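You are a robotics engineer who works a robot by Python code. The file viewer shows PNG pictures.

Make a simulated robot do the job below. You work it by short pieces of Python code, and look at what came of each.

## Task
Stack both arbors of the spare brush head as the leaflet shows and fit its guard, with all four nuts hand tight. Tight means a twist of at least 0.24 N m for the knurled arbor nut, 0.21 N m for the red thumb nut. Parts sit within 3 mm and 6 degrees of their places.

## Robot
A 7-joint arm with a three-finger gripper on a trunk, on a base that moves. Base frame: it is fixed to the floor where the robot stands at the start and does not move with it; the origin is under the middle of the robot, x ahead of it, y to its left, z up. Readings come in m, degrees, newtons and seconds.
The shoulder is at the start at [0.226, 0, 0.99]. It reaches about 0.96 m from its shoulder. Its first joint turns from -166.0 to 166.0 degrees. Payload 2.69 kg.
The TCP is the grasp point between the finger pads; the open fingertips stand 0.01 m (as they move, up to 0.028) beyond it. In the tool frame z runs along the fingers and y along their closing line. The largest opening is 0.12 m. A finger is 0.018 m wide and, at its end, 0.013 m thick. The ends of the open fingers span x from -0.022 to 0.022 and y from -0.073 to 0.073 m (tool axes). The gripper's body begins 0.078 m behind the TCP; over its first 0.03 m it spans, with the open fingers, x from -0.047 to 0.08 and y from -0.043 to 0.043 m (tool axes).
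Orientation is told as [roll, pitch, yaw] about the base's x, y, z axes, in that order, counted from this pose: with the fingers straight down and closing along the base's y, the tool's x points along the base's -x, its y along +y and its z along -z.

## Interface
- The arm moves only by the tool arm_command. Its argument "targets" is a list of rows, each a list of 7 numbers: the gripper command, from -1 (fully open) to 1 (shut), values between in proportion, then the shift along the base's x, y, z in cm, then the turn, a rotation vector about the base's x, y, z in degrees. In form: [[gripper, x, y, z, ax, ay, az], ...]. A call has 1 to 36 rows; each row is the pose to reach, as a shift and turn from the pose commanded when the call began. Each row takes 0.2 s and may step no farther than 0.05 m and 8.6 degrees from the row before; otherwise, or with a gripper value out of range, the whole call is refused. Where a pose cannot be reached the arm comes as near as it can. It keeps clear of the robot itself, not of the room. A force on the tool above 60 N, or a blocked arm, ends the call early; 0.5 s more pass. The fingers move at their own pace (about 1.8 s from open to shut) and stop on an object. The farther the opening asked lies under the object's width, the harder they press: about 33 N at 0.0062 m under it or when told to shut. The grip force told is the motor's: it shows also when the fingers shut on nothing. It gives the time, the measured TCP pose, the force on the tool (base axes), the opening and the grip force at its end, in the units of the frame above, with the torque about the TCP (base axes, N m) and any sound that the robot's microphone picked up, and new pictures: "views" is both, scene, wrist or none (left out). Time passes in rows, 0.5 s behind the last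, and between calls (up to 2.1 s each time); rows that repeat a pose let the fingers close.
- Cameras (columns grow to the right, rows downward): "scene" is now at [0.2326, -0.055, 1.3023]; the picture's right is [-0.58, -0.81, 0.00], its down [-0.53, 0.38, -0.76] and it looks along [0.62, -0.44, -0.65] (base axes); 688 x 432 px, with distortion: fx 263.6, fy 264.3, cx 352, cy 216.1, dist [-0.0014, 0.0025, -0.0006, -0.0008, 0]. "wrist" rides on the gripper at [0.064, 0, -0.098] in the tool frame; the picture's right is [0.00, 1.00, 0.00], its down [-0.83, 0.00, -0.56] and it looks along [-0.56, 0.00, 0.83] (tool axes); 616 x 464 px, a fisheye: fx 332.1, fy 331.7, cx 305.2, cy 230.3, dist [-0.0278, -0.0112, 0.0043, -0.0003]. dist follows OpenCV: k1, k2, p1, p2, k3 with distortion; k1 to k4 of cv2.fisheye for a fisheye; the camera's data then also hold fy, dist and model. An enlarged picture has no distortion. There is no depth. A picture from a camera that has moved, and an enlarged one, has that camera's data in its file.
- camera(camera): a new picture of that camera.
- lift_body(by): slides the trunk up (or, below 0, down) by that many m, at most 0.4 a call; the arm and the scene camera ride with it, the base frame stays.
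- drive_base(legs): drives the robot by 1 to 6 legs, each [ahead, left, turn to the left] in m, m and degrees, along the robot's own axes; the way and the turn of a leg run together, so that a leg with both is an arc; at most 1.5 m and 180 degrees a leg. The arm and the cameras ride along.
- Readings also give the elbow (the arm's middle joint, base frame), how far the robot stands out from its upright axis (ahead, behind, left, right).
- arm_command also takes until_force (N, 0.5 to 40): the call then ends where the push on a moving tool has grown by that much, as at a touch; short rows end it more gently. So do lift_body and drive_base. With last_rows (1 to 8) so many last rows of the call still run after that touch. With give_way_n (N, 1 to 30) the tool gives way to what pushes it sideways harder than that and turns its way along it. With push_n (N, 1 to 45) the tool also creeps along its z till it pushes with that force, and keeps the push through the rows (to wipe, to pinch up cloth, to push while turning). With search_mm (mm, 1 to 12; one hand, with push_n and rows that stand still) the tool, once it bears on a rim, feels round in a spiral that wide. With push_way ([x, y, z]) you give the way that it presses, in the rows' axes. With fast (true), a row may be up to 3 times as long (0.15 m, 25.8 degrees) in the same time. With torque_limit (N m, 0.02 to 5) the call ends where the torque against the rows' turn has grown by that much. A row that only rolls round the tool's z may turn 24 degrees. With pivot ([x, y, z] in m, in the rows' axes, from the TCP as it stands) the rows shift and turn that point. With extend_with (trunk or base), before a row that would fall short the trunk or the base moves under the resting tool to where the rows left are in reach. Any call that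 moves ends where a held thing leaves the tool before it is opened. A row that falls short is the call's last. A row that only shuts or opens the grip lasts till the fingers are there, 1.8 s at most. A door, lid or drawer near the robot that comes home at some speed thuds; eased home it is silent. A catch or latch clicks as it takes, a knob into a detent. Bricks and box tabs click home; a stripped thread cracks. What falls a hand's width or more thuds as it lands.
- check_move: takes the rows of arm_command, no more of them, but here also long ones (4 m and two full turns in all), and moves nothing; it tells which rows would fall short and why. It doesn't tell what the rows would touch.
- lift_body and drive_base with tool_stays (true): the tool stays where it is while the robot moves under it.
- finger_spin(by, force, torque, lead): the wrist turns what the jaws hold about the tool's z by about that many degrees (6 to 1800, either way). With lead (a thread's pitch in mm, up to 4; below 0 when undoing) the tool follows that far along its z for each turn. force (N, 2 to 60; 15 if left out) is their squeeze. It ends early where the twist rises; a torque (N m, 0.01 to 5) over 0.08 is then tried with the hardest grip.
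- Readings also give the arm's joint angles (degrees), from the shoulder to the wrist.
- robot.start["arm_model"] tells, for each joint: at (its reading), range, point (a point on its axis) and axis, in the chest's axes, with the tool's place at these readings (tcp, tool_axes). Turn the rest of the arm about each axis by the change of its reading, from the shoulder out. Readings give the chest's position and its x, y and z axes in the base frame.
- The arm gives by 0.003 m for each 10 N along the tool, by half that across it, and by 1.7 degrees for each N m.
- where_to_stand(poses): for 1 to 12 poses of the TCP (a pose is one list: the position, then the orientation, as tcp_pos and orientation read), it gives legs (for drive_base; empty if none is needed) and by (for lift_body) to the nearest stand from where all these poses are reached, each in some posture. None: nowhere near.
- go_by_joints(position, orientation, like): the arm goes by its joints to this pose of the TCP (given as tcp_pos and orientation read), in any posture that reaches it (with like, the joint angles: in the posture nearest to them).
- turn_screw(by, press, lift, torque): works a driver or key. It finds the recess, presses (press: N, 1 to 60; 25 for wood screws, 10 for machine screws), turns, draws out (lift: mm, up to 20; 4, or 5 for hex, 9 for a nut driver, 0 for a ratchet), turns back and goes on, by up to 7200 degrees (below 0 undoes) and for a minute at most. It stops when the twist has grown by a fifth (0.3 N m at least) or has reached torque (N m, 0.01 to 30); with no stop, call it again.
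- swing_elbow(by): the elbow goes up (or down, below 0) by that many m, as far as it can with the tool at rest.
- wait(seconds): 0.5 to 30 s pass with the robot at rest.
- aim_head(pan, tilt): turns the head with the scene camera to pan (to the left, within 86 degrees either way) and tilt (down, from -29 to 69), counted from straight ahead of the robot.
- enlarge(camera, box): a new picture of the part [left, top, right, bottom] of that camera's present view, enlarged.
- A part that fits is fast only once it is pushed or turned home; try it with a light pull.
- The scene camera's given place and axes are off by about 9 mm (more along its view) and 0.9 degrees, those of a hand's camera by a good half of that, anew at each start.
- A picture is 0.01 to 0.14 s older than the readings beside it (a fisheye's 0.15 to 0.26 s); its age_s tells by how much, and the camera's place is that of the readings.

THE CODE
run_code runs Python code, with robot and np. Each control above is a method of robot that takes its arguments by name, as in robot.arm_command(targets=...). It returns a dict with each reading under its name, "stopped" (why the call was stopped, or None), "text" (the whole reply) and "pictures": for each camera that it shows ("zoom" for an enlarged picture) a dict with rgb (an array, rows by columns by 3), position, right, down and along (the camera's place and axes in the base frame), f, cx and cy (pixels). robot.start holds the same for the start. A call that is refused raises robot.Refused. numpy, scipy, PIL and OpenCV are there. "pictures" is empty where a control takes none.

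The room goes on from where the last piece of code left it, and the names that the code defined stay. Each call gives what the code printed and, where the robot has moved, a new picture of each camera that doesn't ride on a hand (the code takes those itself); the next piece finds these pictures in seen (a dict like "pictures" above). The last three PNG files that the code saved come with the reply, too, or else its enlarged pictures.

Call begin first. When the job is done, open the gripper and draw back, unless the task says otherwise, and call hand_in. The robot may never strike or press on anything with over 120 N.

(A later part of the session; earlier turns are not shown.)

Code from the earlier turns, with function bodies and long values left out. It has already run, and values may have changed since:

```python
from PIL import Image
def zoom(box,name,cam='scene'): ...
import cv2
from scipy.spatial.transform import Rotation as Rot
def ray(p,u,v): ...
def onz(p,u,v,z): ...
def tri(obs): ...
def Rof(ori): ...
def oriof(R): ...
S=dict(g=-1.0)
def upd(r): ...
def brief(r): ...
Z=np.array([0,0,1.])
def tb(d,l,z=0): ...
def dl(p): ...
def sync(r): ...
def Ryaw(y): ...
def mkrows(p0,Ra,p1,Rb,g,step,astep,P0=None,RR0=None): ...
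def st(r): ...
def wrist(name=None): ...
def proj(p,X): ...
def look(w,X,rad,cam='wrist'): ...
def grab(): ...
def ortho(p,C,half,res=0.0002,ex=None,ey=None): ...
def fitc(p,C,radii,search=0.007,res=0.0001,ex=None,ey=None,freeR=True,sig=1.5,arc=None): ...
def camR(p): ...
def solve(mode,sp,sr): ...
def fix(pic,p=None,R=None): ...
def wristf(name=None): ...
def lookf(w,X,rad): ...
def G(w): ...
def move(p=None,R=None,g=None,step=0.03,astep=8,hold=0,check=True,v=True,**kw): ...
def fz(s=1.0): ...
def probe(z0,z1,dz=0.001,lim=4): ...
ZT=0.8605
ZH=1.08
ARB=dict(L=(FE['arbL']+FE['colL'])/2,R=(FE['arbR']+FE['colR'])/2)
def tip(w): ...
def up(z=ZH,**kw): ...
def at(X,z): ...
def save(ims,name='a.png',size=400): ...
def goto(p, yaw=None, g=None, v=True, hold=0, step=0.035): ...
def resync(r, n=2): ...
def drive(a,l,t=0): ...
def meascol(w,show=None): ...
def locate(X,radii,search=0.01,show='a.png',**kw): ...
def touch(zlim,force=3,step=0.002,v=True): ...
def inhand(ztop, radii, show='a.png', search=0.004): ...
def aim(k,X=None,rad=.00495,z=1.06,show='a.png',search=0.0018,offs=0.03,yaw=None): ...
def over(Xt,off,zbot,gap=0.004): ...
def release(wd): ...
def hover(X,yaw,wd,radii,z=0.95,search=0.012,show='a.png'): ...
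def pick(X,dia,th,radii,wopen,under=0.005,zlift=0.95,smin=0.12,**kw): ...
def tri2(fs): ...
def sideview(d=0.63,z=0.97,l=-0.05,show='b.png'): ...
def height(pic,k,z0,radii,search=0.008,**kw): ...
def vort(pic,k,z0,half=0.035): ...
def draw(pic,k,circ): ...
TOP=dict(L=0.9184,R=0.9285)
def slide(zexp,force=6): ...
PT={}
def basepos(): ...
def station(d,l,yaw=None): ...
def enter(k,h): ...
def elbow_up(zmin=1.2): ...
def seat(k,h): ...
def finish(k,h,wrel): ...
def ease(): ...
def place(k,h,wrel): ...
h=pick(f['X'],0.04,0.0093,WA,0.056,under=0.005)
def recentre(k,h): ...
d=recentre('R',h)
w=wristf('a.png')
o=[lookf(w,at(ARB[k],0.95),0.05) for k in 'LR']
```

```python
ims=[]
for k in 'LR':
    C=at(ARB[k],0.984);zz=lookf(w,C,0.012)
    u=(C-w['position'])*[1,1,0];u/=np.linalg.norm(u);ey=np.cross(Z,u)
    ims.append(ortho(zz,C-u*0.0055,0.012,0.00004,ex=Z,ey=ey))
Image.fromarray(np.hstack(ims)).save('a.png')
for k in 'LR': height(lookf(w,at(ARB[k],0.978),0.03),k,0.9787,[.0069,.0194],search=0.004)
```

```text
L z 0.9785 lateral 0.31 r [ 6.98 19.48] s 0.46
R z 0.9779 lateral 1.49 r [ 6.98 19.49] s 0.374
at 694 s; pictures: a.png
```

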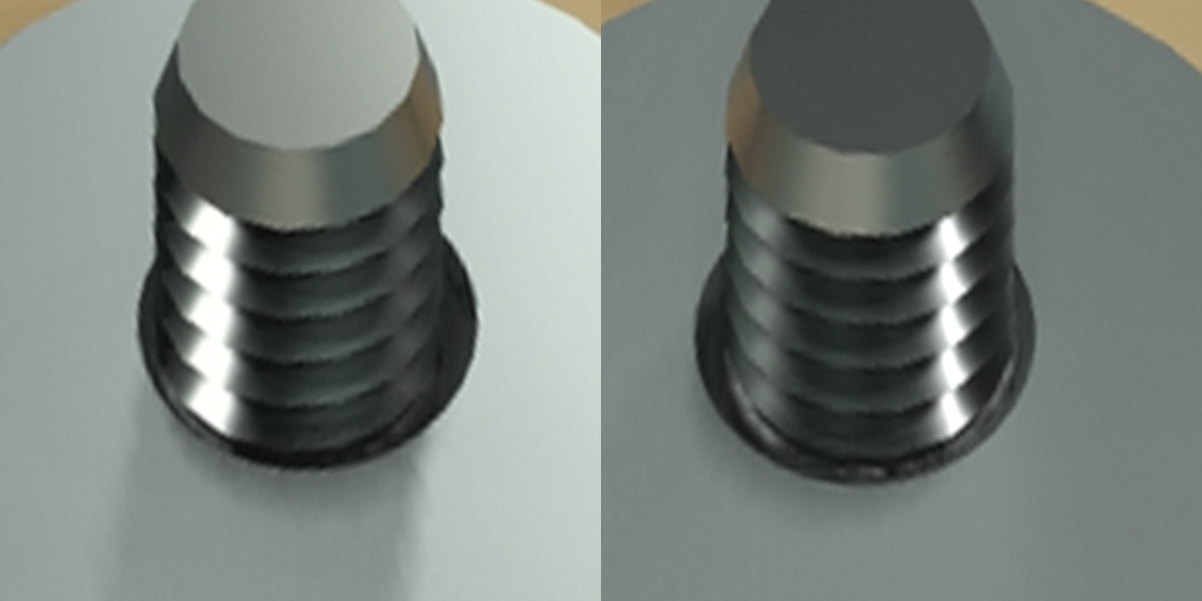

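```python
up(v=False);goto(tb(0.84,-0.30,ZH),-180,g=G(0.046),v=False)
X=at(PT['nut2'],ZT+0.012)
goto(at(X,1.03),v=False);up(0.94,hold=2)
w=wristf('a.png');z=lookf(w,X,0.025)
move(S['p']+S['R']@np.array([0.06,0,-0.0]),hold=2)
w2=wristf();z2=lookf(w2,X,0.025)
save([z['rgb'],z2['rgb']],'b.png',616)
```

```text
t 702.2 stop: None | dl [ 1.001  -0.6213  0.9394] err [-0.5 -0.3 -0.6] ori [0.1, 0.1, 167.3] F [-0.4, 0.8, -0.3] T [-0.02, -0.05, 0.03] w 0.0464 gf 0.1 elb [ 0.67 -0.75  1.11] q [74, 102, -78, 98, -76, 100, 26]
t 703.1 stop: None | dl [ 1.0608 -0.6209  0.9399] err [-0.7  0.1 -0.1] ori [0.0, -0.2, 167.3] F [0.8, 0.0, 0.0] T [0.01, 0.01, 0.0] w 0.0464 gf 0.1 elb [ 0.72 -0.72  1.11] q [64, 102, -81, 85, -78, 100, 22]
at 703 s; pictures: scene, a.png, b.png
```

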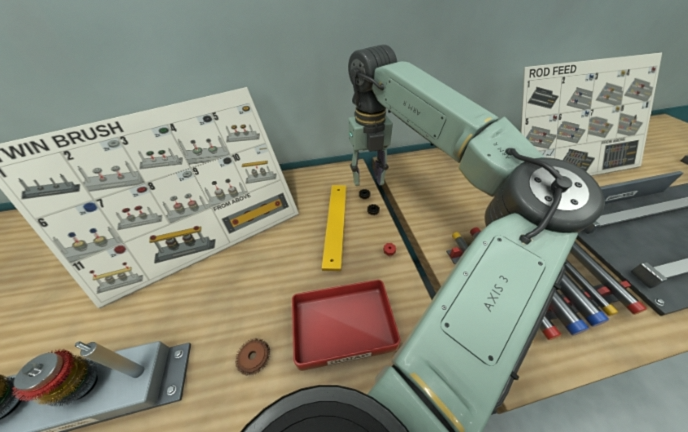

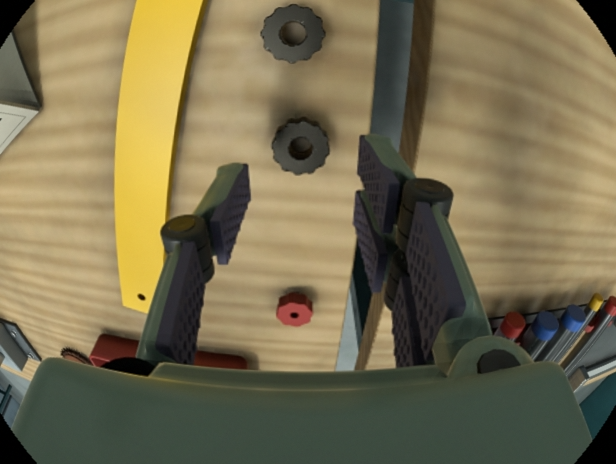

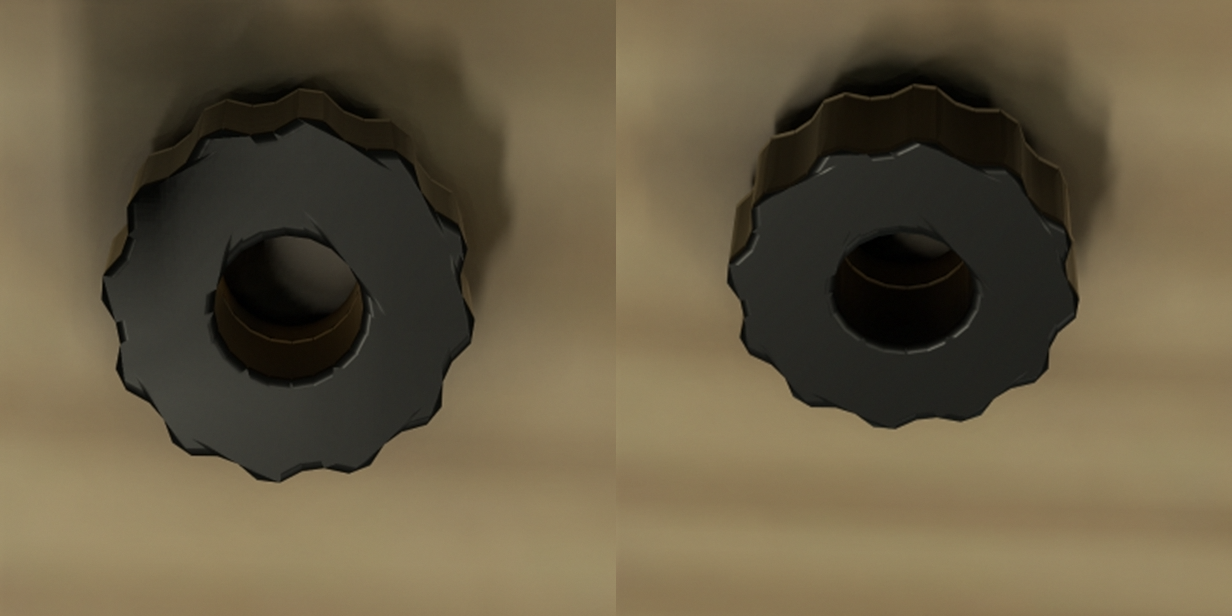

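```python
fa=fitc(z,X,[.0063],search=0.006);fb=fitc(z2,fa['X'],fa['r'],search=0.003)
fa['z']=z;fb['z']=z2;print(dl(fa['X']),fa['r'],dl(fb['X']),fb['r']);Xn=tri2([fa,fb])
o1=ortho(z,fa['X'],0.022,0.00007);o2=ortho(z2,fb['X'],0.022,0.00007)
for o in(o1,o2):
    c=(o.shape[0]-1)//2
    for rr in (0.0063,0.015):cv2.circle(o,(c,c),int(round(rr/0.00007)),(0,255,255),1)
Image.fromarray(np.clip(np.hstack([o1,o2])*1.8,0,255).astype(np.uint8)).save('a.png');print(dl(z2['position']))
```

```text
[ 1.0027 -0.6191  0.8725] [0.0063] [ 1.0029 -0.6189  0.8725] [0.0066]
tri [ 1.0024 -0.6189  0.8719] top above table 11.37 [0.1089 0.1089]
[ 1.1235 -0.6224  1.0455]
at 703 s; pictures: a.png
```

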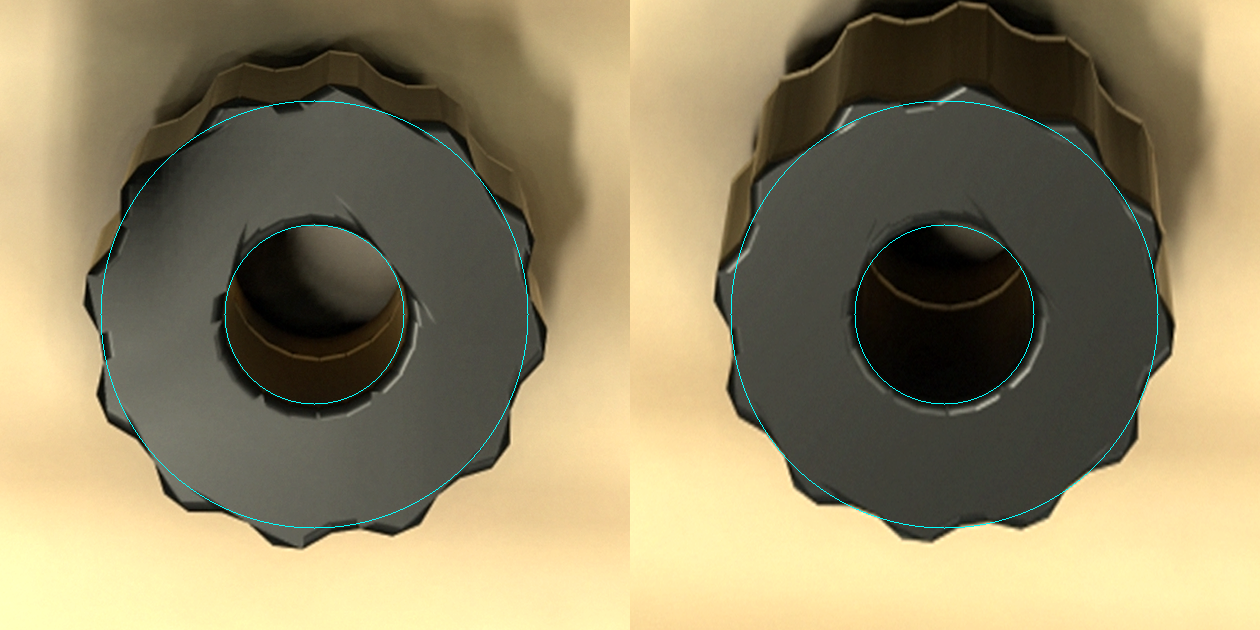

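```python
X=at(Xn,ZT+0.013);fs=[]
def fitnut(z,C,search=0.004):
    # lobed outline: silhouette-free fit on the bore chamfer
    f=fitc(z,C,[.0064,.0071],search=search,freeR=False);f['z']=z;return f
p0=at(X,0.92)
for dx in (0.085,0.04,0,-0.04,-0.06):
    move(p0+S['R']@np.array([dx,0,0]),hold=2,v=False)
    w=wristf();z=lookf(w,X,0.025);fs.append(fitnut(z,X));print(dl(fs[-1]['X']),fs[-1]['s'])
Xn=tri2(fs);save([np.clip(f['vis']*1.8,0,255).astype(np.uint8) for f in fs],'a.png',350);save([np.clip(fs[0]['z']['rgb']*1.8,0,255).astype(np.uint8)],'b.png',616)
```

```text
[ 1.0027 -0.6191  0.8735] 0.3873297436585125
[ 1.0019 -0.619   0.8735] 0.3191189095327819
[ 1.0032 -0.6178  0.8735] 0.34829599329032307
[ 1.0025 -0.6184  0.8735] 0.3652876118032568
[ 1.0029 -0.6179  0.8735] 0.35067720240906486
tri [ 1.0029 -0.6185  0.874 ] top above table 13.47 [0.6619 0.7574 0.7912 0.2806 0.5627]
at 707 s; pictures: scene, a.png, b.png
```

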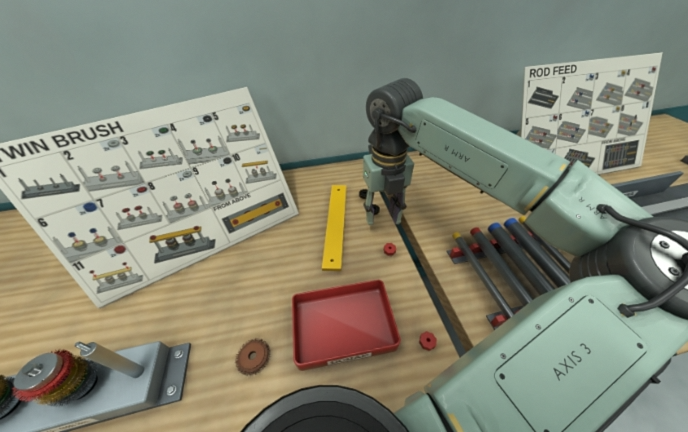

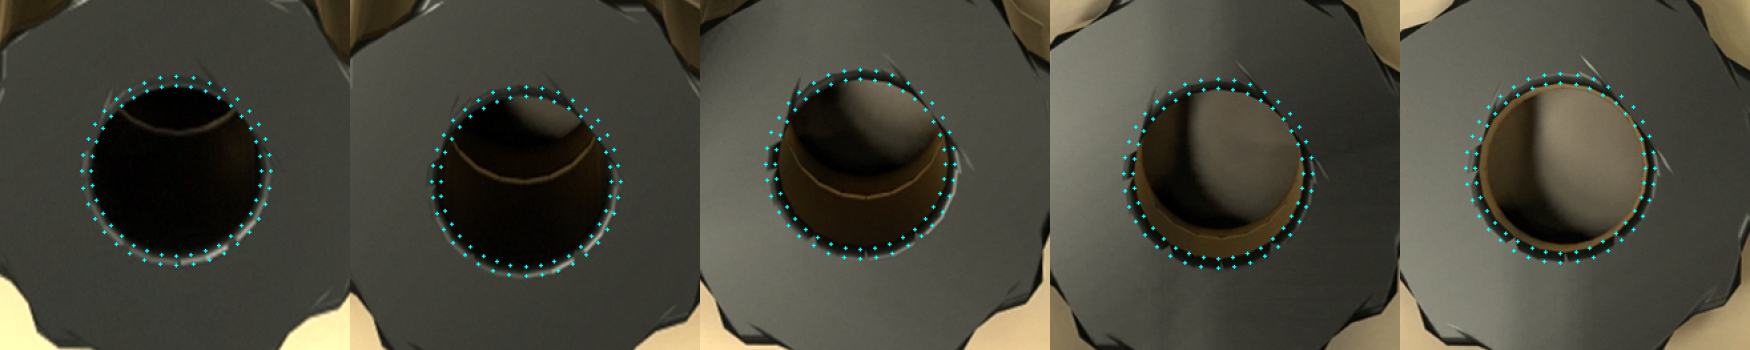

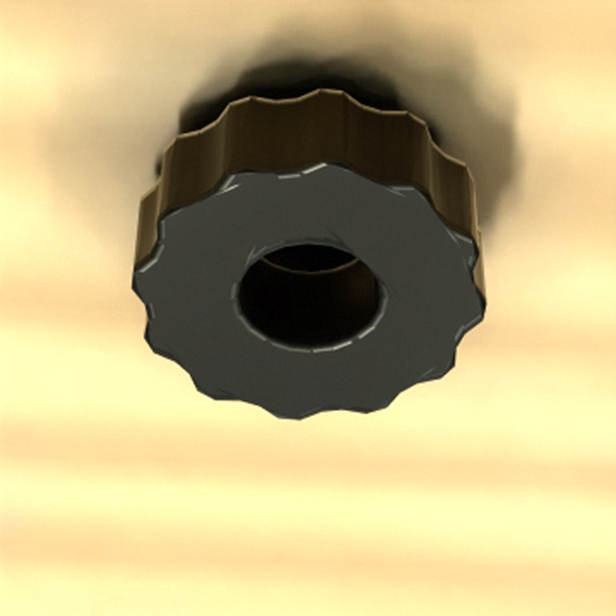

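```python
def pick(X,dia,th,radii,wopen,under=0.005,zlift=0.95,smin=0.12,extra=0.0,**kw):
    zh=ZT+th+tip(wopen)+0.012
    move(at(X,zh+0.02),g=G(wopen),v=False);move(at(X,zh),hold=2,v=False)
    f=locate(X,radii,0.004,'a.png',**kw)
    assert f['s']>smin and np.linalg.norm(f['X']-X)<0.003,'part not where expected'
    move(at(f['X'],zh-0.006),v=False)
    zt=ZT+tip(wopen)
    r=touch(zt-0.004,step=0.002)
    assert r['stopped'] and abs(S['p'][2]-zt)<0.003,('touch height',S['p'][2],zt)
    f2=locate(f['X'],radii,0.004,'a.png',**kw)
    assert f2['s']>smin and np.linalg.norm((f2['X']-S['p'])[:2])<0.003,'part moved'
    move(at(f2['X'],S['p'][2]+tip(dia)-tip(wopen)+0.0008+extra),v=False);zg=S['p'][2]
    move(g=G(dia+0.004),v=False);r=move(g=G(dia-under),hold=2)
    up(zg+0.01,step=0.005,v=False);up(zlift,hold=1)
    zb=tip(dia)+0.0007+extra
    h=inhand(zb-th,radii,'b.png');h['zb']=zb;h['th']=th;h['radii']=radii;h['dia']=dia
    return h
NU=[.0064,.0071]
h=pick(at(Xn,ZT+0.014),0.031,0.014,NU,0.046,under=0.005,extra=0.002,freeR=False)
```

```text
found [ 1.0026 -0.618   0.8745] r [6.4 7.1] s 0.334 shift [-0.2  0.5]
t 712.6 stop: stopped in row 12: the force on the tool changed by as much as was asked; the commanded pose now lies on the row's line, as far along as the tool got | dl [ 1.0028 -0.6172  0.8888] err [0.3 0.7 0. ] ori [0.0, 0.1, 167.2] F [-0.4, 0.4, 0.5] T [-0.01, -0.01, 0.02] w 0.0464 gf 0.0 elb [ 0.67 -0.75  1.08] q [74, 98, -83, 101, -80, 96, 28]
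found [ 1.0021 -0.6187  0.8745] r [6.4 7.1] s 0.337 shift [-0.5 -0.7]
t 714.9 stop: None | dl [ 1.0027 -0.6192  0.8906] err [ 0.5 -0.6 -1.3] ori [0.0, 0.1, 167.2] F [0.5, -0.4, 0.6] T [0.01, -0.01, 0.0] w 0.0309 gf 19.4 elb [ 0.67 -0.75  1.08] q [74, 98, -82, 101, -80, 96, 28]
t 716.8 stop: None | dl [ 1.0033 -0.6184  0.9491] err [ 1.2 -0.  -0.9] ori [0.0, 0.0, 167.2] F [-0.2, -0.6, -0.4] T [-0.01, -0.02, -0.02] w 0.0309 gf 19.3 elb [ 0.67 -0.75  1.11] q [74, 103, -78, 98, -76, 100, 26]
in hand [-0.2   0.17 17.  ] r [6.3  6.91] s 0.462
at 717 s; pictures: scene, a.png, b.png
```

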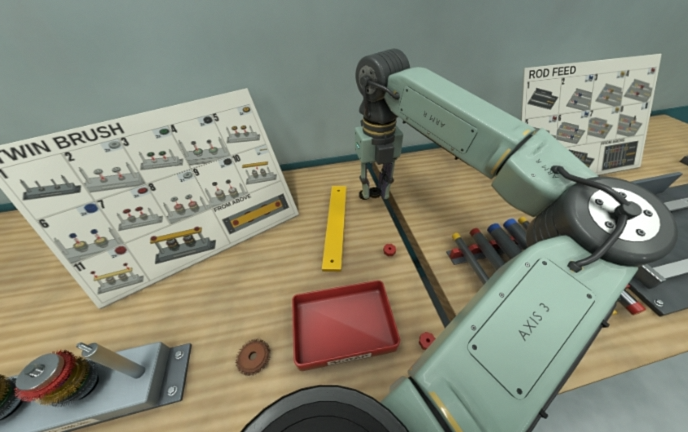

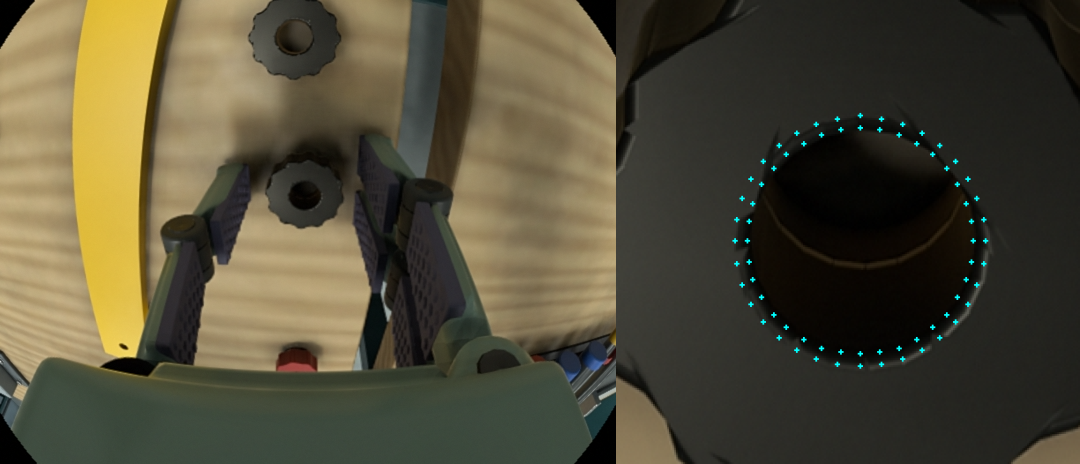

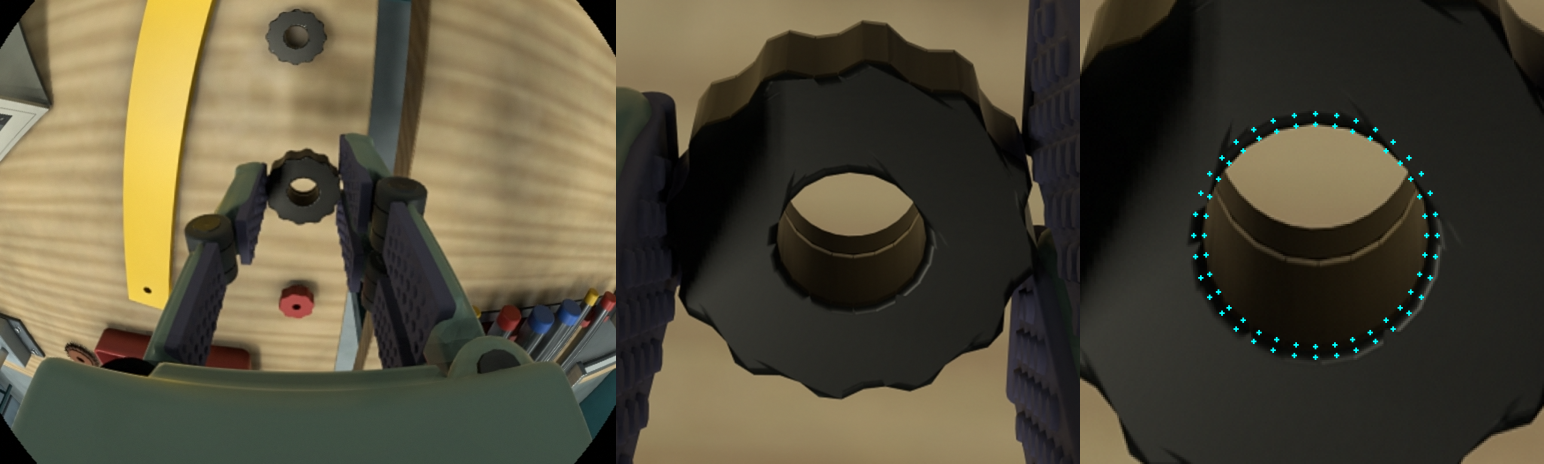

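```python
goto(tb(0.85,-0.45,1.06),-90,v=False);up(v=False)
a=aim('R',yaw=70,search=0.0025)
h1=inhand(h['zb']-h['th'],h['radii'],None)
Xt=a['X']*0.8+ARB['R']*0.2
over(Xt,(h1['off']+h['off'])/2,h['zb'])
ze=ARB['R'][2]+h['zb']
r=touch(ze-0.012,force=4,step=0.001);print('entered',(ze-S['p'][2])*1000);print(r['text'])
inhand(h['zb']-h['th'],h['radii'],'b.png');
```

```text
t 725.3 stop: None | dl [ 0.7578 -0.0674  1.0598] err [ 0.5  0.1 -0.2] ori [0.2, 0.2, 57.4] F [-0.6, 0.2, -0.6] T [0.0, -0.04, 0.01] w 0.0309 gf 19.2 elb [ 0.87 -0.39  1.17] q [0, 111, -64, 105, -62, 107, -136]
tip [ 0.7473 -0.0969  0.9896] shift [ 0.25 -1.09] s 0.366
in hand [-0.25  0.21 17.  ] r [6.36 7.21] s 0.373
t 729.8 stop: stopped in row 11: the force on the tool changed by as much as was asked; the commanded pose now lies on the row's line, as far along as the tool got | dl [ 0.748  -0.0976  1.0159] err [ 0.5 -0.8  0. ] ori [0.2, 0.0, 57.4] F [0.6, 0.9, -0.8] T [-0.01, -0.04, -0.04] w 0.0309 gf 19.3 elb [ 0.88 -0.42  1.15] q [5, 107, -65, 115, -63, 104, -132]
entered 4.6999999999999265
time_s: 729.8
tcp_pos: [0.7087, -0.2584, 1.0159]
orientation: [0.2, 0.0, 57.4]
force: [0.6, 0.9, -0.8]
wrist_torque: [-0.01, -0.04, -0.04]
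width: 0.0309
grip_force: 19.3
joint angles: [4.7, 107.1, -64.8, 115.4, -62.9, 103.9, -132.2]
elbow: [0.7657, -0.5997, 1.1486]
joints allow a turn about the tool's z of: [310.0, -40.0]
trunk travel left (down, up): [-0.605, 0.008]
robot x, y, heading: [0.2145, -0.4772, -12.8]
stands out: [0.641, 0.306, 0.374, 0.306]
chest position: [0.3372, -0.5045, 1.0278]
chest axes: [[0.9752, -0.2215, 0.0], [0.2215, 0.9752, 0.0], [0.0, 0.0, 1.0]]
head pan, tilt: [-15.1, 44.9]
stopped in row 11: the force on the tool changed by as much as was asked; the commanded pose now lies on the row's line, as far along as the tool got
in hand [-0.07  0.19 17.  ] r [6.4  7.22] s 0.279
at 730 s; pictures: scene, a.png, b.png
```

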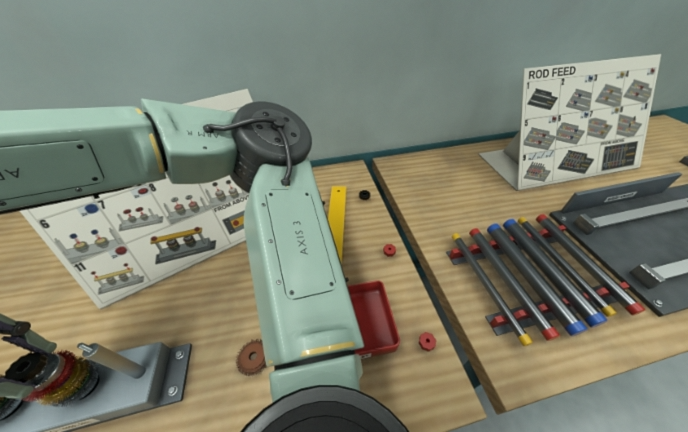

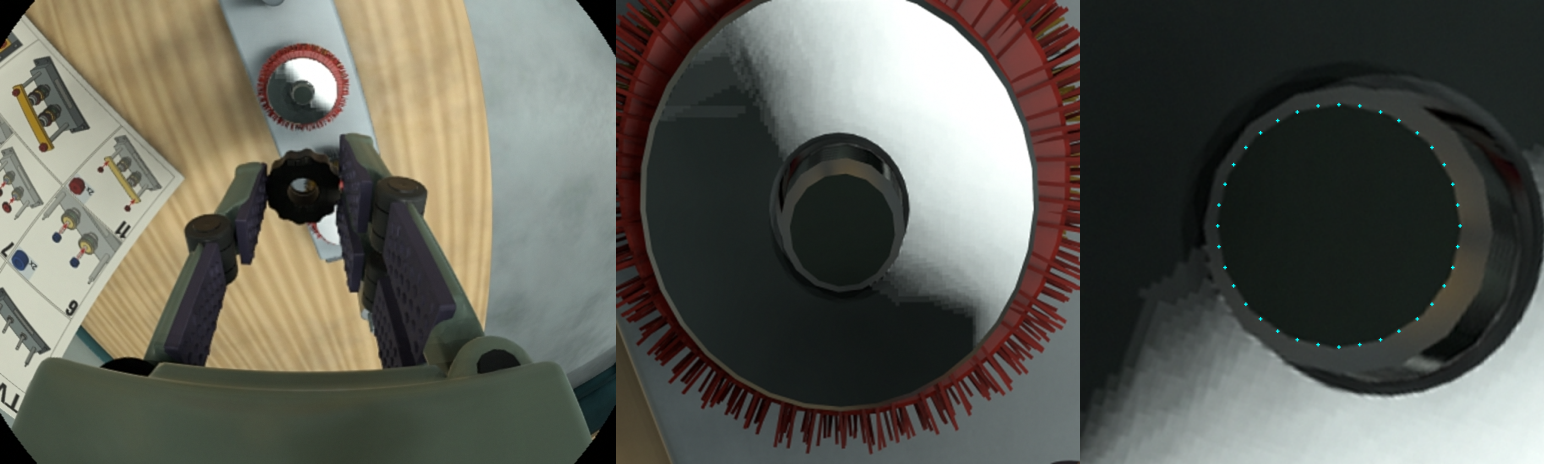

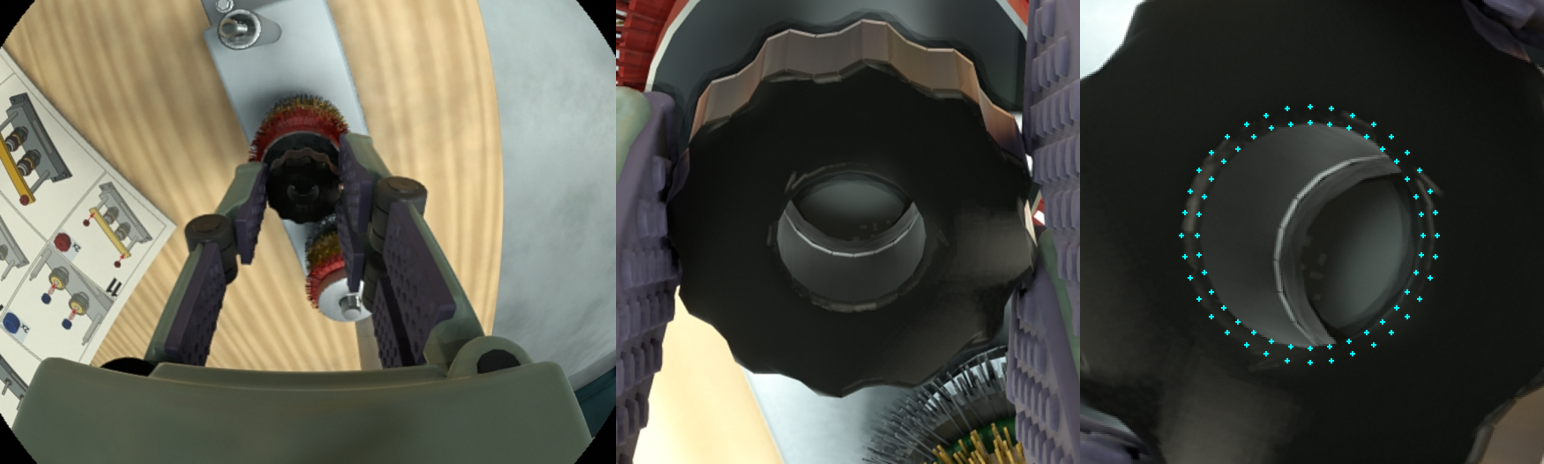

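```python
def twist(deg,per=10,push=None,tl=None,dz=0.0,hold=0):
    n=int(np.ceil(abs(deg)/per));ax=S['R'][:,2]
    rows=[[S['g'],*map(float,ax*dz*100*(i+1)/n),*map(float,ax*deg*(i+1)/n)] for i in range(n)];rows+=[rows[-1]]*hold
    kw={}
    if push:kw['push_n']=push
    if tl:kw['torque_limit']=tl
    r=robot.arm_command(targets=rows,**kw)
    yaw=(r['orientation'][2]+12.6);y=S['yaw']-deg;yaw=yaw+360*np.round((y-yaw)/360) if not r['stopped'] else yaw+360*np.round((S['yaw']-deg/2-yaw)/360)
    if r['stopped']: S['R']=Ryaw(yaw);S['yaw']=yaw
    else: S['R']=Rot.from_rotvec(np.radians(ax*deg)).as_matrix()@S['R'];S['yaw']=y
    if push or r['stopped']: S['p'][2]=r['tcp_pos'][2]
    else: S['p']=S['p']+ax*dz
    S['r']=r;st(r)
    for line in r['text'].split('\n'):
        if any(k in line for k in('sound','heard','click','crack')):print('!!',line)
    return r
r=twist(90,push=4,tl=0.15);print(r['text'])
r=twist(90,push=4,tl=0.15)
r=twist(100,push=4,tl=0.15)
inhand(h['zb']-h['th'],h['radii'],'b.png');
```

```text
t 732.0 stop: None | dl [ 0.7477 -0.0977  1.0154] err [ 0.2 -0.9  0. ] ori [0.1, 0.4, -32.6] F [1.1, 0.1, 3.8] T [0.14, -0.07, 0.08] w 0.0309 gf 19.1 elb [ 0.84 -0.45  1.23] q [12, 123, -73, 116, -53, 89, -52]
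time_s: 732.0
tcp_pos: [0.7084, -0.2585, 1.0154]
orientation: [0.1, 0.4, -32.6]
force: [1.1, 0.1, 3.8]
wrist_torque: [0.14, -0.07, 0.08]
width: 0.0309
grip_force: 19.1
joint angles: [11.7, 123.0, -72.9, 115.5, -53.0, 89.0, -51.5]
elbow: [0.7193, -0.6197, 1.2335]
joints allow a turn about the tool's z of: [220.0, -130.0]
trunk travel left (down, up): [-0.605, 0.008]
robot x, y, heading: [0.2145, -0.4772, -12.8]
stands out: [0.598, 0.306, 0.372, 0.306]
chest position: [0.3371, -0.5045, 1.0278]
chest axes: [[0.9752, -0.2215, 0.0002], [0.2215, 0.9752, 0.0001], [-0.0002, 0.0, 1.0]]
head pan, tilt: [-15.1, 44.9]
t 734.3 stop: None | dl [ 0.747  -0.0974  1.0146] err [-0.4 -0.4  0. ] ori [-0.1, 0.4, -122.7] F [1.9, 2.4, 2.9] T [0.11, -0.08, 0.03] w 0.0309 gf 19.7 elb [ 0.83 -0.45  1.24] q [12, 125, -74, 116, -52, 87, 38]
t 736.8 stop: None | dl [ 0.7467 -0.0957  1.014 ] err [-0.4  1.3  0. ] ori [-0.2, 0.1, 137.2] F [2.2, 3.8, 3.5] T [-0.03, 0.05, 0.0] w 0.0309 gf 19.1 elb [ 0.83 -0.45  1.24] q [12, 125, -74, 116, -52, 88, 138]
in hand [-0.18  0.14 17.  ] r [6.38 7.01] s 0.398
at 737 s; pictures: scene, b.png
```

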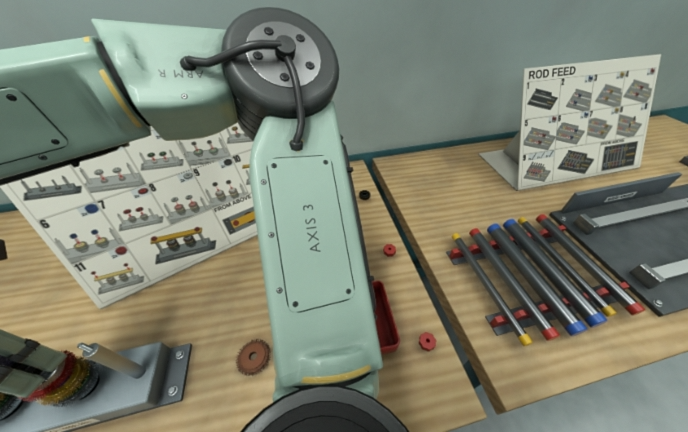

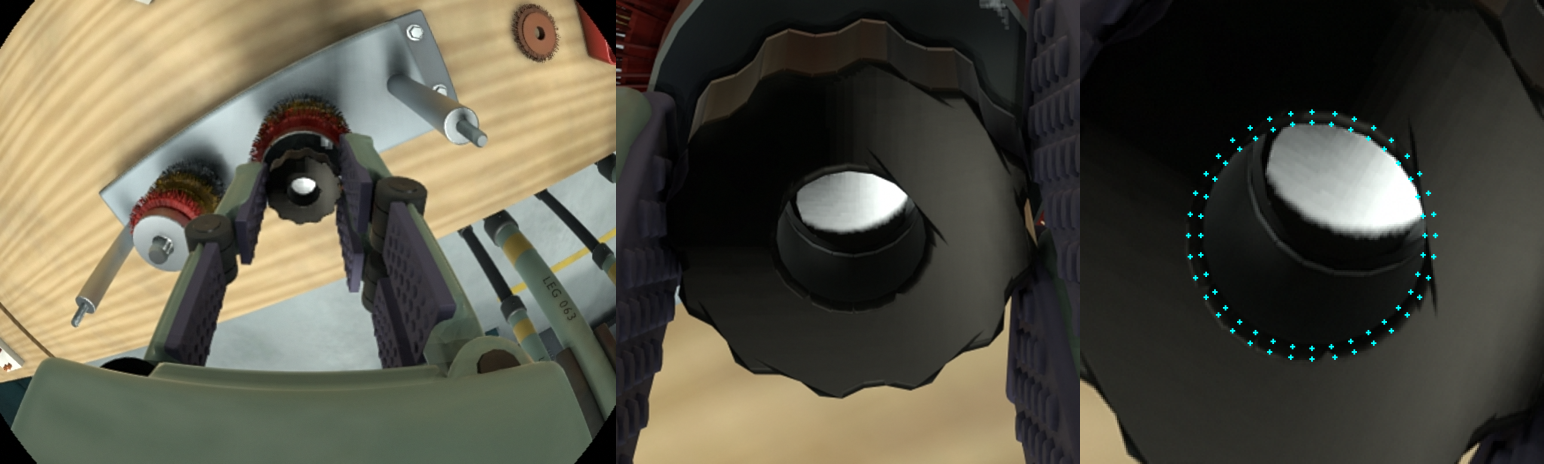

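```python
move(S['p']+np.array([0.0003,0.0005,0.001]),hold=4)
r=robot.finger_spin(by=540,lead=1.75,force=15);print(r['text'])
```

```text
t 737.9 stop: None | dl [ 0.7468 -0.0957  1.014 ] err [-0.6  0.8 -1. ] ori [-0.2, 0.1, 137.1] F [0.7, 0.5, 3.2] T [0.03, 0.01, 0.02] w 0.0309 gf 18.6 elb [ 0.84 -0.45  1.23] q [11, 122, -73, 116, -54, 90, 140]
time_s: 773.8
tcp_pos: [0.7081, -0.2572, 1.0099]
orientation: [-0.2, 0.1, 136.9]
force: [0.0, -0.4, -0.1]
mean force: [-0.01, -0.06, 0.08]
wrist_torque: [-0.03, 0.03, 0.0]
width: 0.0473
grip_force: 0.1
joint angles: [11.7, 123.7, -73.5, 115.9, -53.1, 88.2, 139.1]
elbow: [0.7162, -0.6195, 1.2374]
trunk travel left (down, up): [-0.606, 0.007]
robot x, y, heading: [0.2146, -0.4772, -12.8]
stands out: [0.597, 0.306, 0.374, 0.306]
chest position: [0.3372, -0.5045, 1.028]
chest axes: [[0.9752, -0.2214, 0.0], [0.2214, 0.9752, 0.0], [0.0, 0.0, 1.0]]
head pan, tilt: [-15.1, 44.9]
fingers rolled: 540.0
strokes: 4
at 774 s; pictures: scene
```

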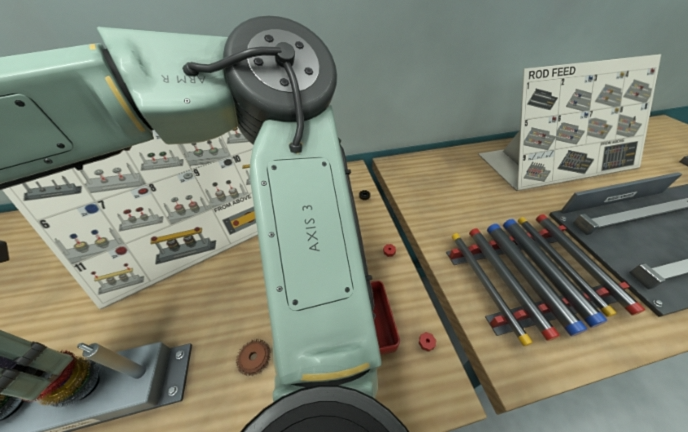

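```python
def afterspin(r):
    S['r']=r;S['p']=np.array(r['tcp_pos']);yaw=r['orientation'][2]+12.6
    q7=r['joint angles'][6];yref=-91.7-(q7-S.get('q7ref',27));yaw+=360*np.round((yref-yaw)/360)
    S['yaw']=yaw;S['R']=Rof(r['orientation']);S['g']=G(r['width'])
afterspin(r);print(S['yaw'])
def nutheight(k,z0,show='a.png'):
    w=wristf();C=at(ARB[k],z0);z=lookf(w,C,0.026)
    f=height(z,k,z0,NU,search=0.004,freeR=False);save([w['rgb'],np.clip(z['rgb']*1.5,0,255).astype(np.uint8),np.clip(f['vis']*1.5,0,255).astype(np.uint8)],show,500)
nutheight('R',0.9945)
```

```text
-210.5
R z 0.9915 lateral 0.64 r [6.56 7.28] s 0.344
at 774 s; pictures: a.png
```

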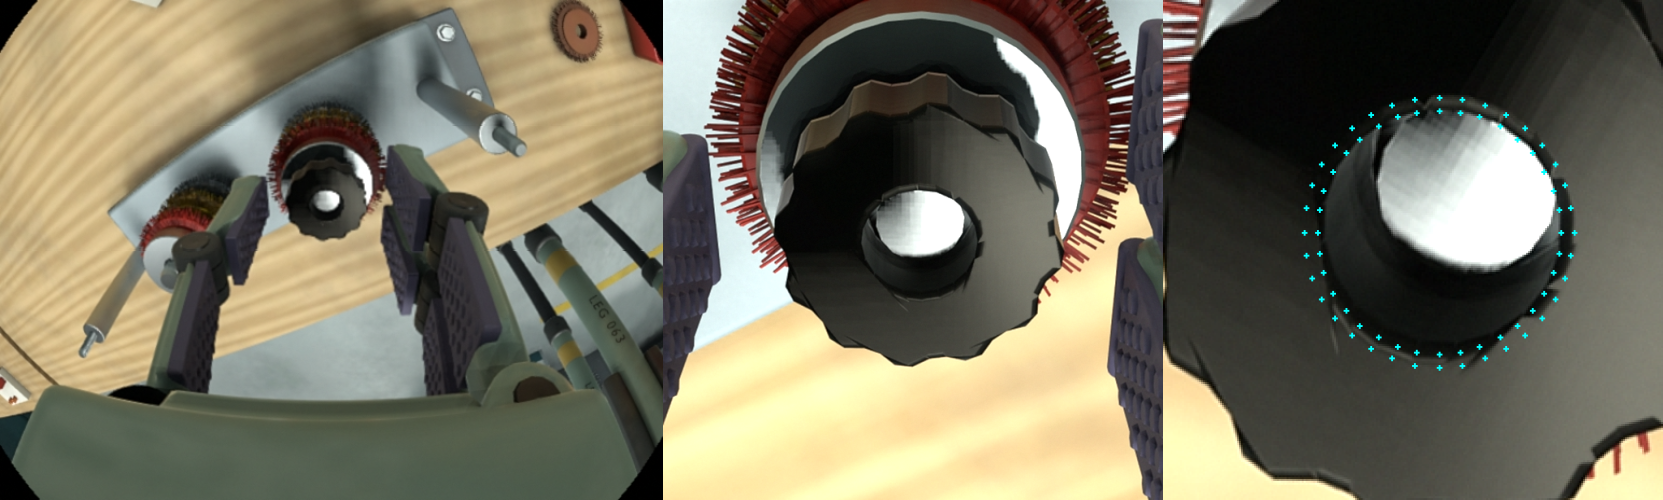

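```python
move(S['p']+[0,0,0.001],v=False)
r=robot.finger_spin(by=900,lead=1.75,force=15,torque=0.34);print(r['text']);afterspin(r)
nutheight('R',0.9925)
```

```text
time_s: 830.1
tcp_pos: [0.7087, -0.2558, 1.0104]
orientation: [0.0, 0.5, -155.8]
force: [-0.1, 0.4, -0.5]
mean force: [0.27, 0.01, -0.1]
wrist_torque: [-0.01, 0.0, -0.05]
width: 0.0462
grip_force: 0.1
joint angles: [8.7, 115.5, -69.7, 116.2, -58.7, 95.2, 76.4]
elbow: [0.7436, -0.6112, 1.1945]
trunk travel left (down, up): [-0.605, 0.008]
robot x, y, heading: [0.2146, -0.4772, -12.8]
stands out: [0.623, 0.306, 0.386, 0.306]
chest position: [0.3372, -0.5045, 1.0276]
chest axes: [[0.9752, -0.2214, 0.0], [0.2214, 0.9752, 0.0], [0.0, 0.0, 1.0]]
head pan, tilt: [-15.1, 44.9]
fingers rolled: 648.0
strokes: 6
stopped: the twist at the wrist rose to the torque asked for
R z 0.9919 lateral 0.34 r [6.43 7.13] s 0.256
at 830 s; pictures: scene, a.png
```

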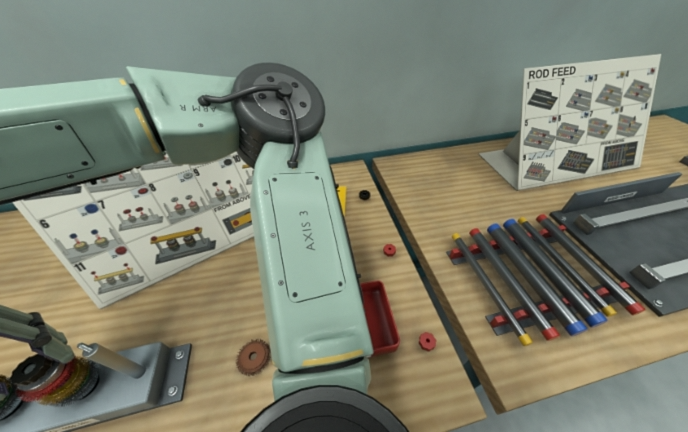

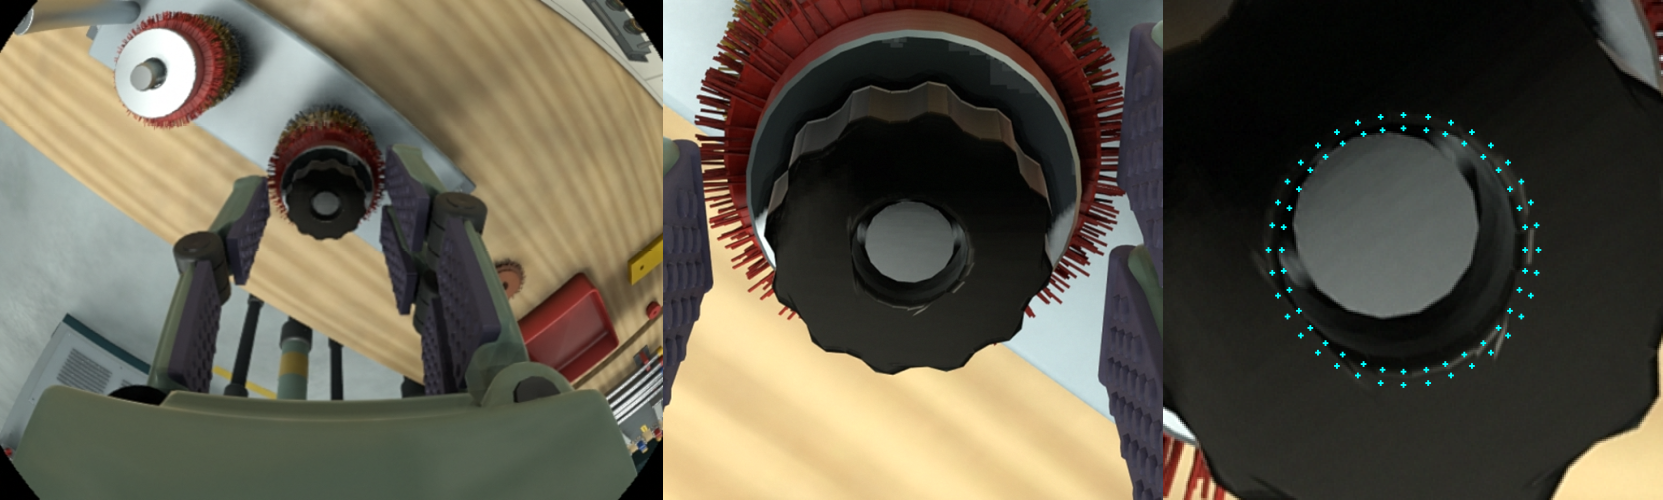

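```python
def tz(s=1.5):
    out=[]
    for i in range(int(s/0.5)):
        r=robot.wait(seconds=0.5);out.append(r['wrist_torque'][2])
    return np.mean(out),r
def proof(dia,target,stepdeg=0.7,maxn=25):
    t0,_=tz(2.5)
    move(g=G(dia+0.004),v=False);r=move(g=G(dia-0.008),hold=3)
    t1,_=tz();print('zero',round(t0,3),'gripped',round(t1,3));log=[]
    for i in range(maxn):
        ax=S['R'][:,2];r=move(None,Rot.from_rotvec(np.radians(ax*stepdeg)).as_matrix()@S['R'],hold=1,v=False,check=False);S['yaw']-=stepdeg
        t,r=tz();log.append((round((i+1)*stepdeg,1),round(float(t-t0),3)))
        if t-t0>target: break
    print(log,r['force'],r['width']);
    if any(k in r['text'] for k in('sound','crack')):print(r['text'])
    # unwind a little, then open
    ax=S['R'][:,2];move(None,Rot.from_rotvec(np.radians(-ax*0.5)).as_matrix()@S['R'],v=False,check=False);S['yaw']+=0.5
    move(g=G(dia+0.015),hold=1,v=False)
move(None,Ryaw(S['yaw']),v=False)
w=wristf();b0=lookf(w,at(ARB['R'],0.992),0.024);o0=ortho(b0,at(ARB['R'],0.992),0.02,0.0001)
proof(0.031,0.30)
w=wristf();b1=lookf(w,at(ARB['R'],0.992),0.024);o1=ortho(b1,at(ARB['R'],0.992),0.02,0.0001)
save([np.clip(o*2.5,0,255).astype(np.uint8) for o in(o0,o1)],'a.png',600)
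```

```text
t 835.2 stop: None | dl [ 0.7475 -0.095   1.0104] err [0.1 0.  0. ] ori [0.0, -0.3, -155.6] F [-0.4, 0.2, 0.7] T [0.02, 0.02, -0.02] w 0.0305 gf 31.8 elb [ 0.86 -0.43  1.19] q [8, 114, -69, 116, -59, 97, 77]
zero 0.004 gripped 0.0
[(0.7, 0.153), (1.4, 0.389)] [-0.2, 0.4, -0.1] 0.0305
at 842 s; pictures: scene, a.png
```

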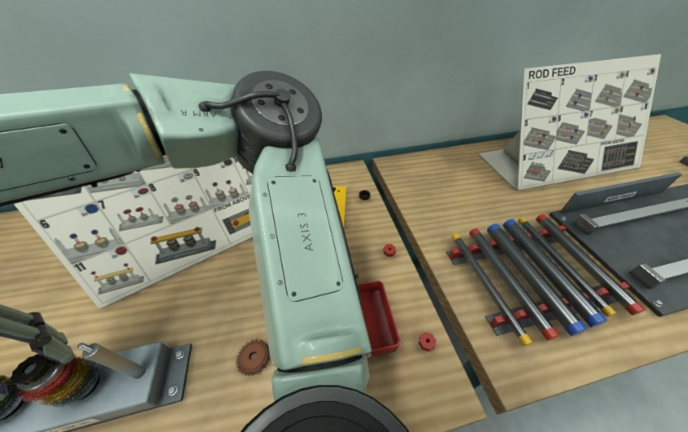

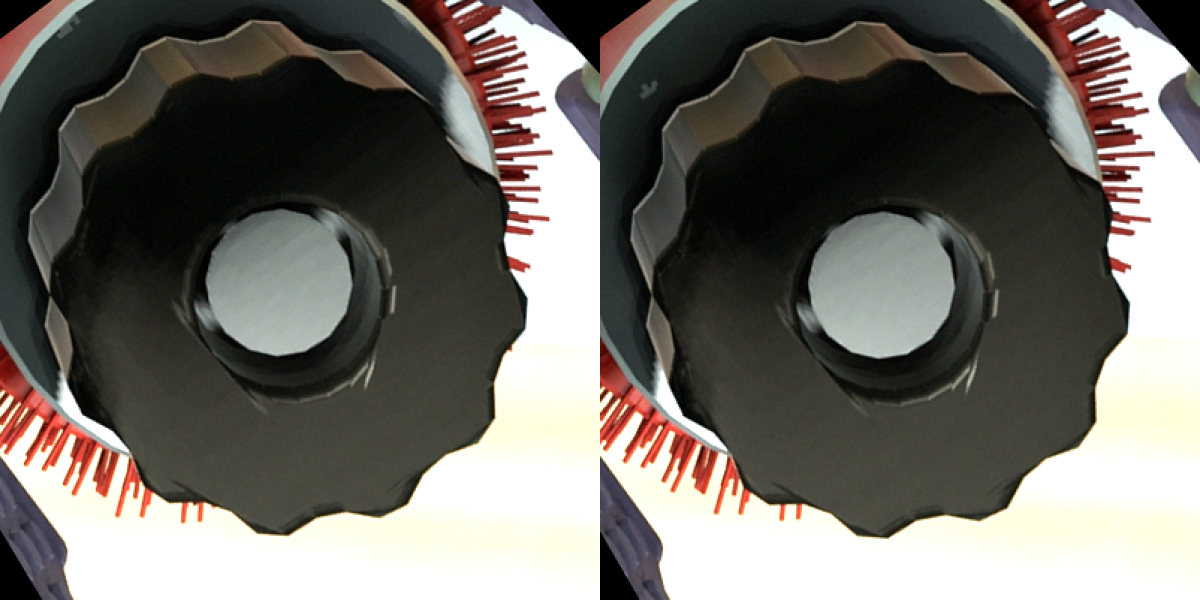

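```python
release(0.046)
goto(tb(0.84,-0.35,ZH),-180,v=False)
X=at(PT['nut1'],ZT+0.014)
goto(tb(1.0,-0.6,1.03),v=False);goto(at(X,0.95),v=False,hold=2)
f=locate(X,NU,0.008,'c.png',freeR=False)
h=pick(f['X'],0.031,0.014,NU,0.046,under=0.005,extra=0.002,freeR=False)
```

```text
t 844.2 stop: None | dl [ 0.7474 -0.0957  1.0801] err [-0.2 -0.6  0.1] ori [0.1, -0.2, -156.2] F [0.1, -0.7, 1.1] T [-0.01, 0.0, 0.01] w 0.0464 gf 0.1 elb [ 0.85 -0.43  1.21] q [7, 119, -64, 108, -54, 103, 75]
found [ 1.0652 -0.6138  0.8745] r [6.4 7.1] s 0.35 shift [0.8 4.1]
found [ 1.0657 -0.6143  0.8745] r [6.4 7.1] s 0.332 shift [ 0.5 -0.5]
t 854.8 stop: stopped in row 12: the force on the tool changed by as much as was asked; the commanded pose now lies on the row's line, as far along as the tool got | dl [ 1.0645 -0.6148  0.8875] err [-1.2 -0.2  0. ] ori [0.0, 0.2, 167.8] F [-0.1, -0.7, 0.7] T [0.0, 0.01, -0.02] w 0.0464 gf 0.1 elb [ 0.72 -0.72  1.09] q [65, 100, -87, 87, -80, 94, 23]
found [ 1.0656 -0.6147  0.8745] r [6.4 7.1] s 0.313 shift [-0.1 -0.4]
t 857.1 stop: None | dl [ 1.0648 -0.6162  0.891 ] err [-1.2 -1.2  0.4] ori [0.0, 0.2, 167.8] F [0.1, -0.3, 0.3] T [0.0, 0.01, 0.01] w 0.0312 gf 19.3 elb [ 0.72 -0.73  1.09] q [65, 101, -86, 87, -80, 94, 23]
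t 858.8 stop: None | dl [ 1.0652 -0.6145  0.9508] err [-0.4  0.3  0.8] ori [0.0, 0.2, 167.8] F [0.3, 0.1, -0.7] T [0.02, -0.02, -0.01] w 0.0312 gf 19.5 elb [ 0.72 -0.71  1.13] q [64, 105, -83, 84, -76, 98, 22]
in hand [-0.65  0.43 17.  ] r [6.57 6.56] s 0.534
at 859 s; pictures: scene, c.png, a.png, b.png
```

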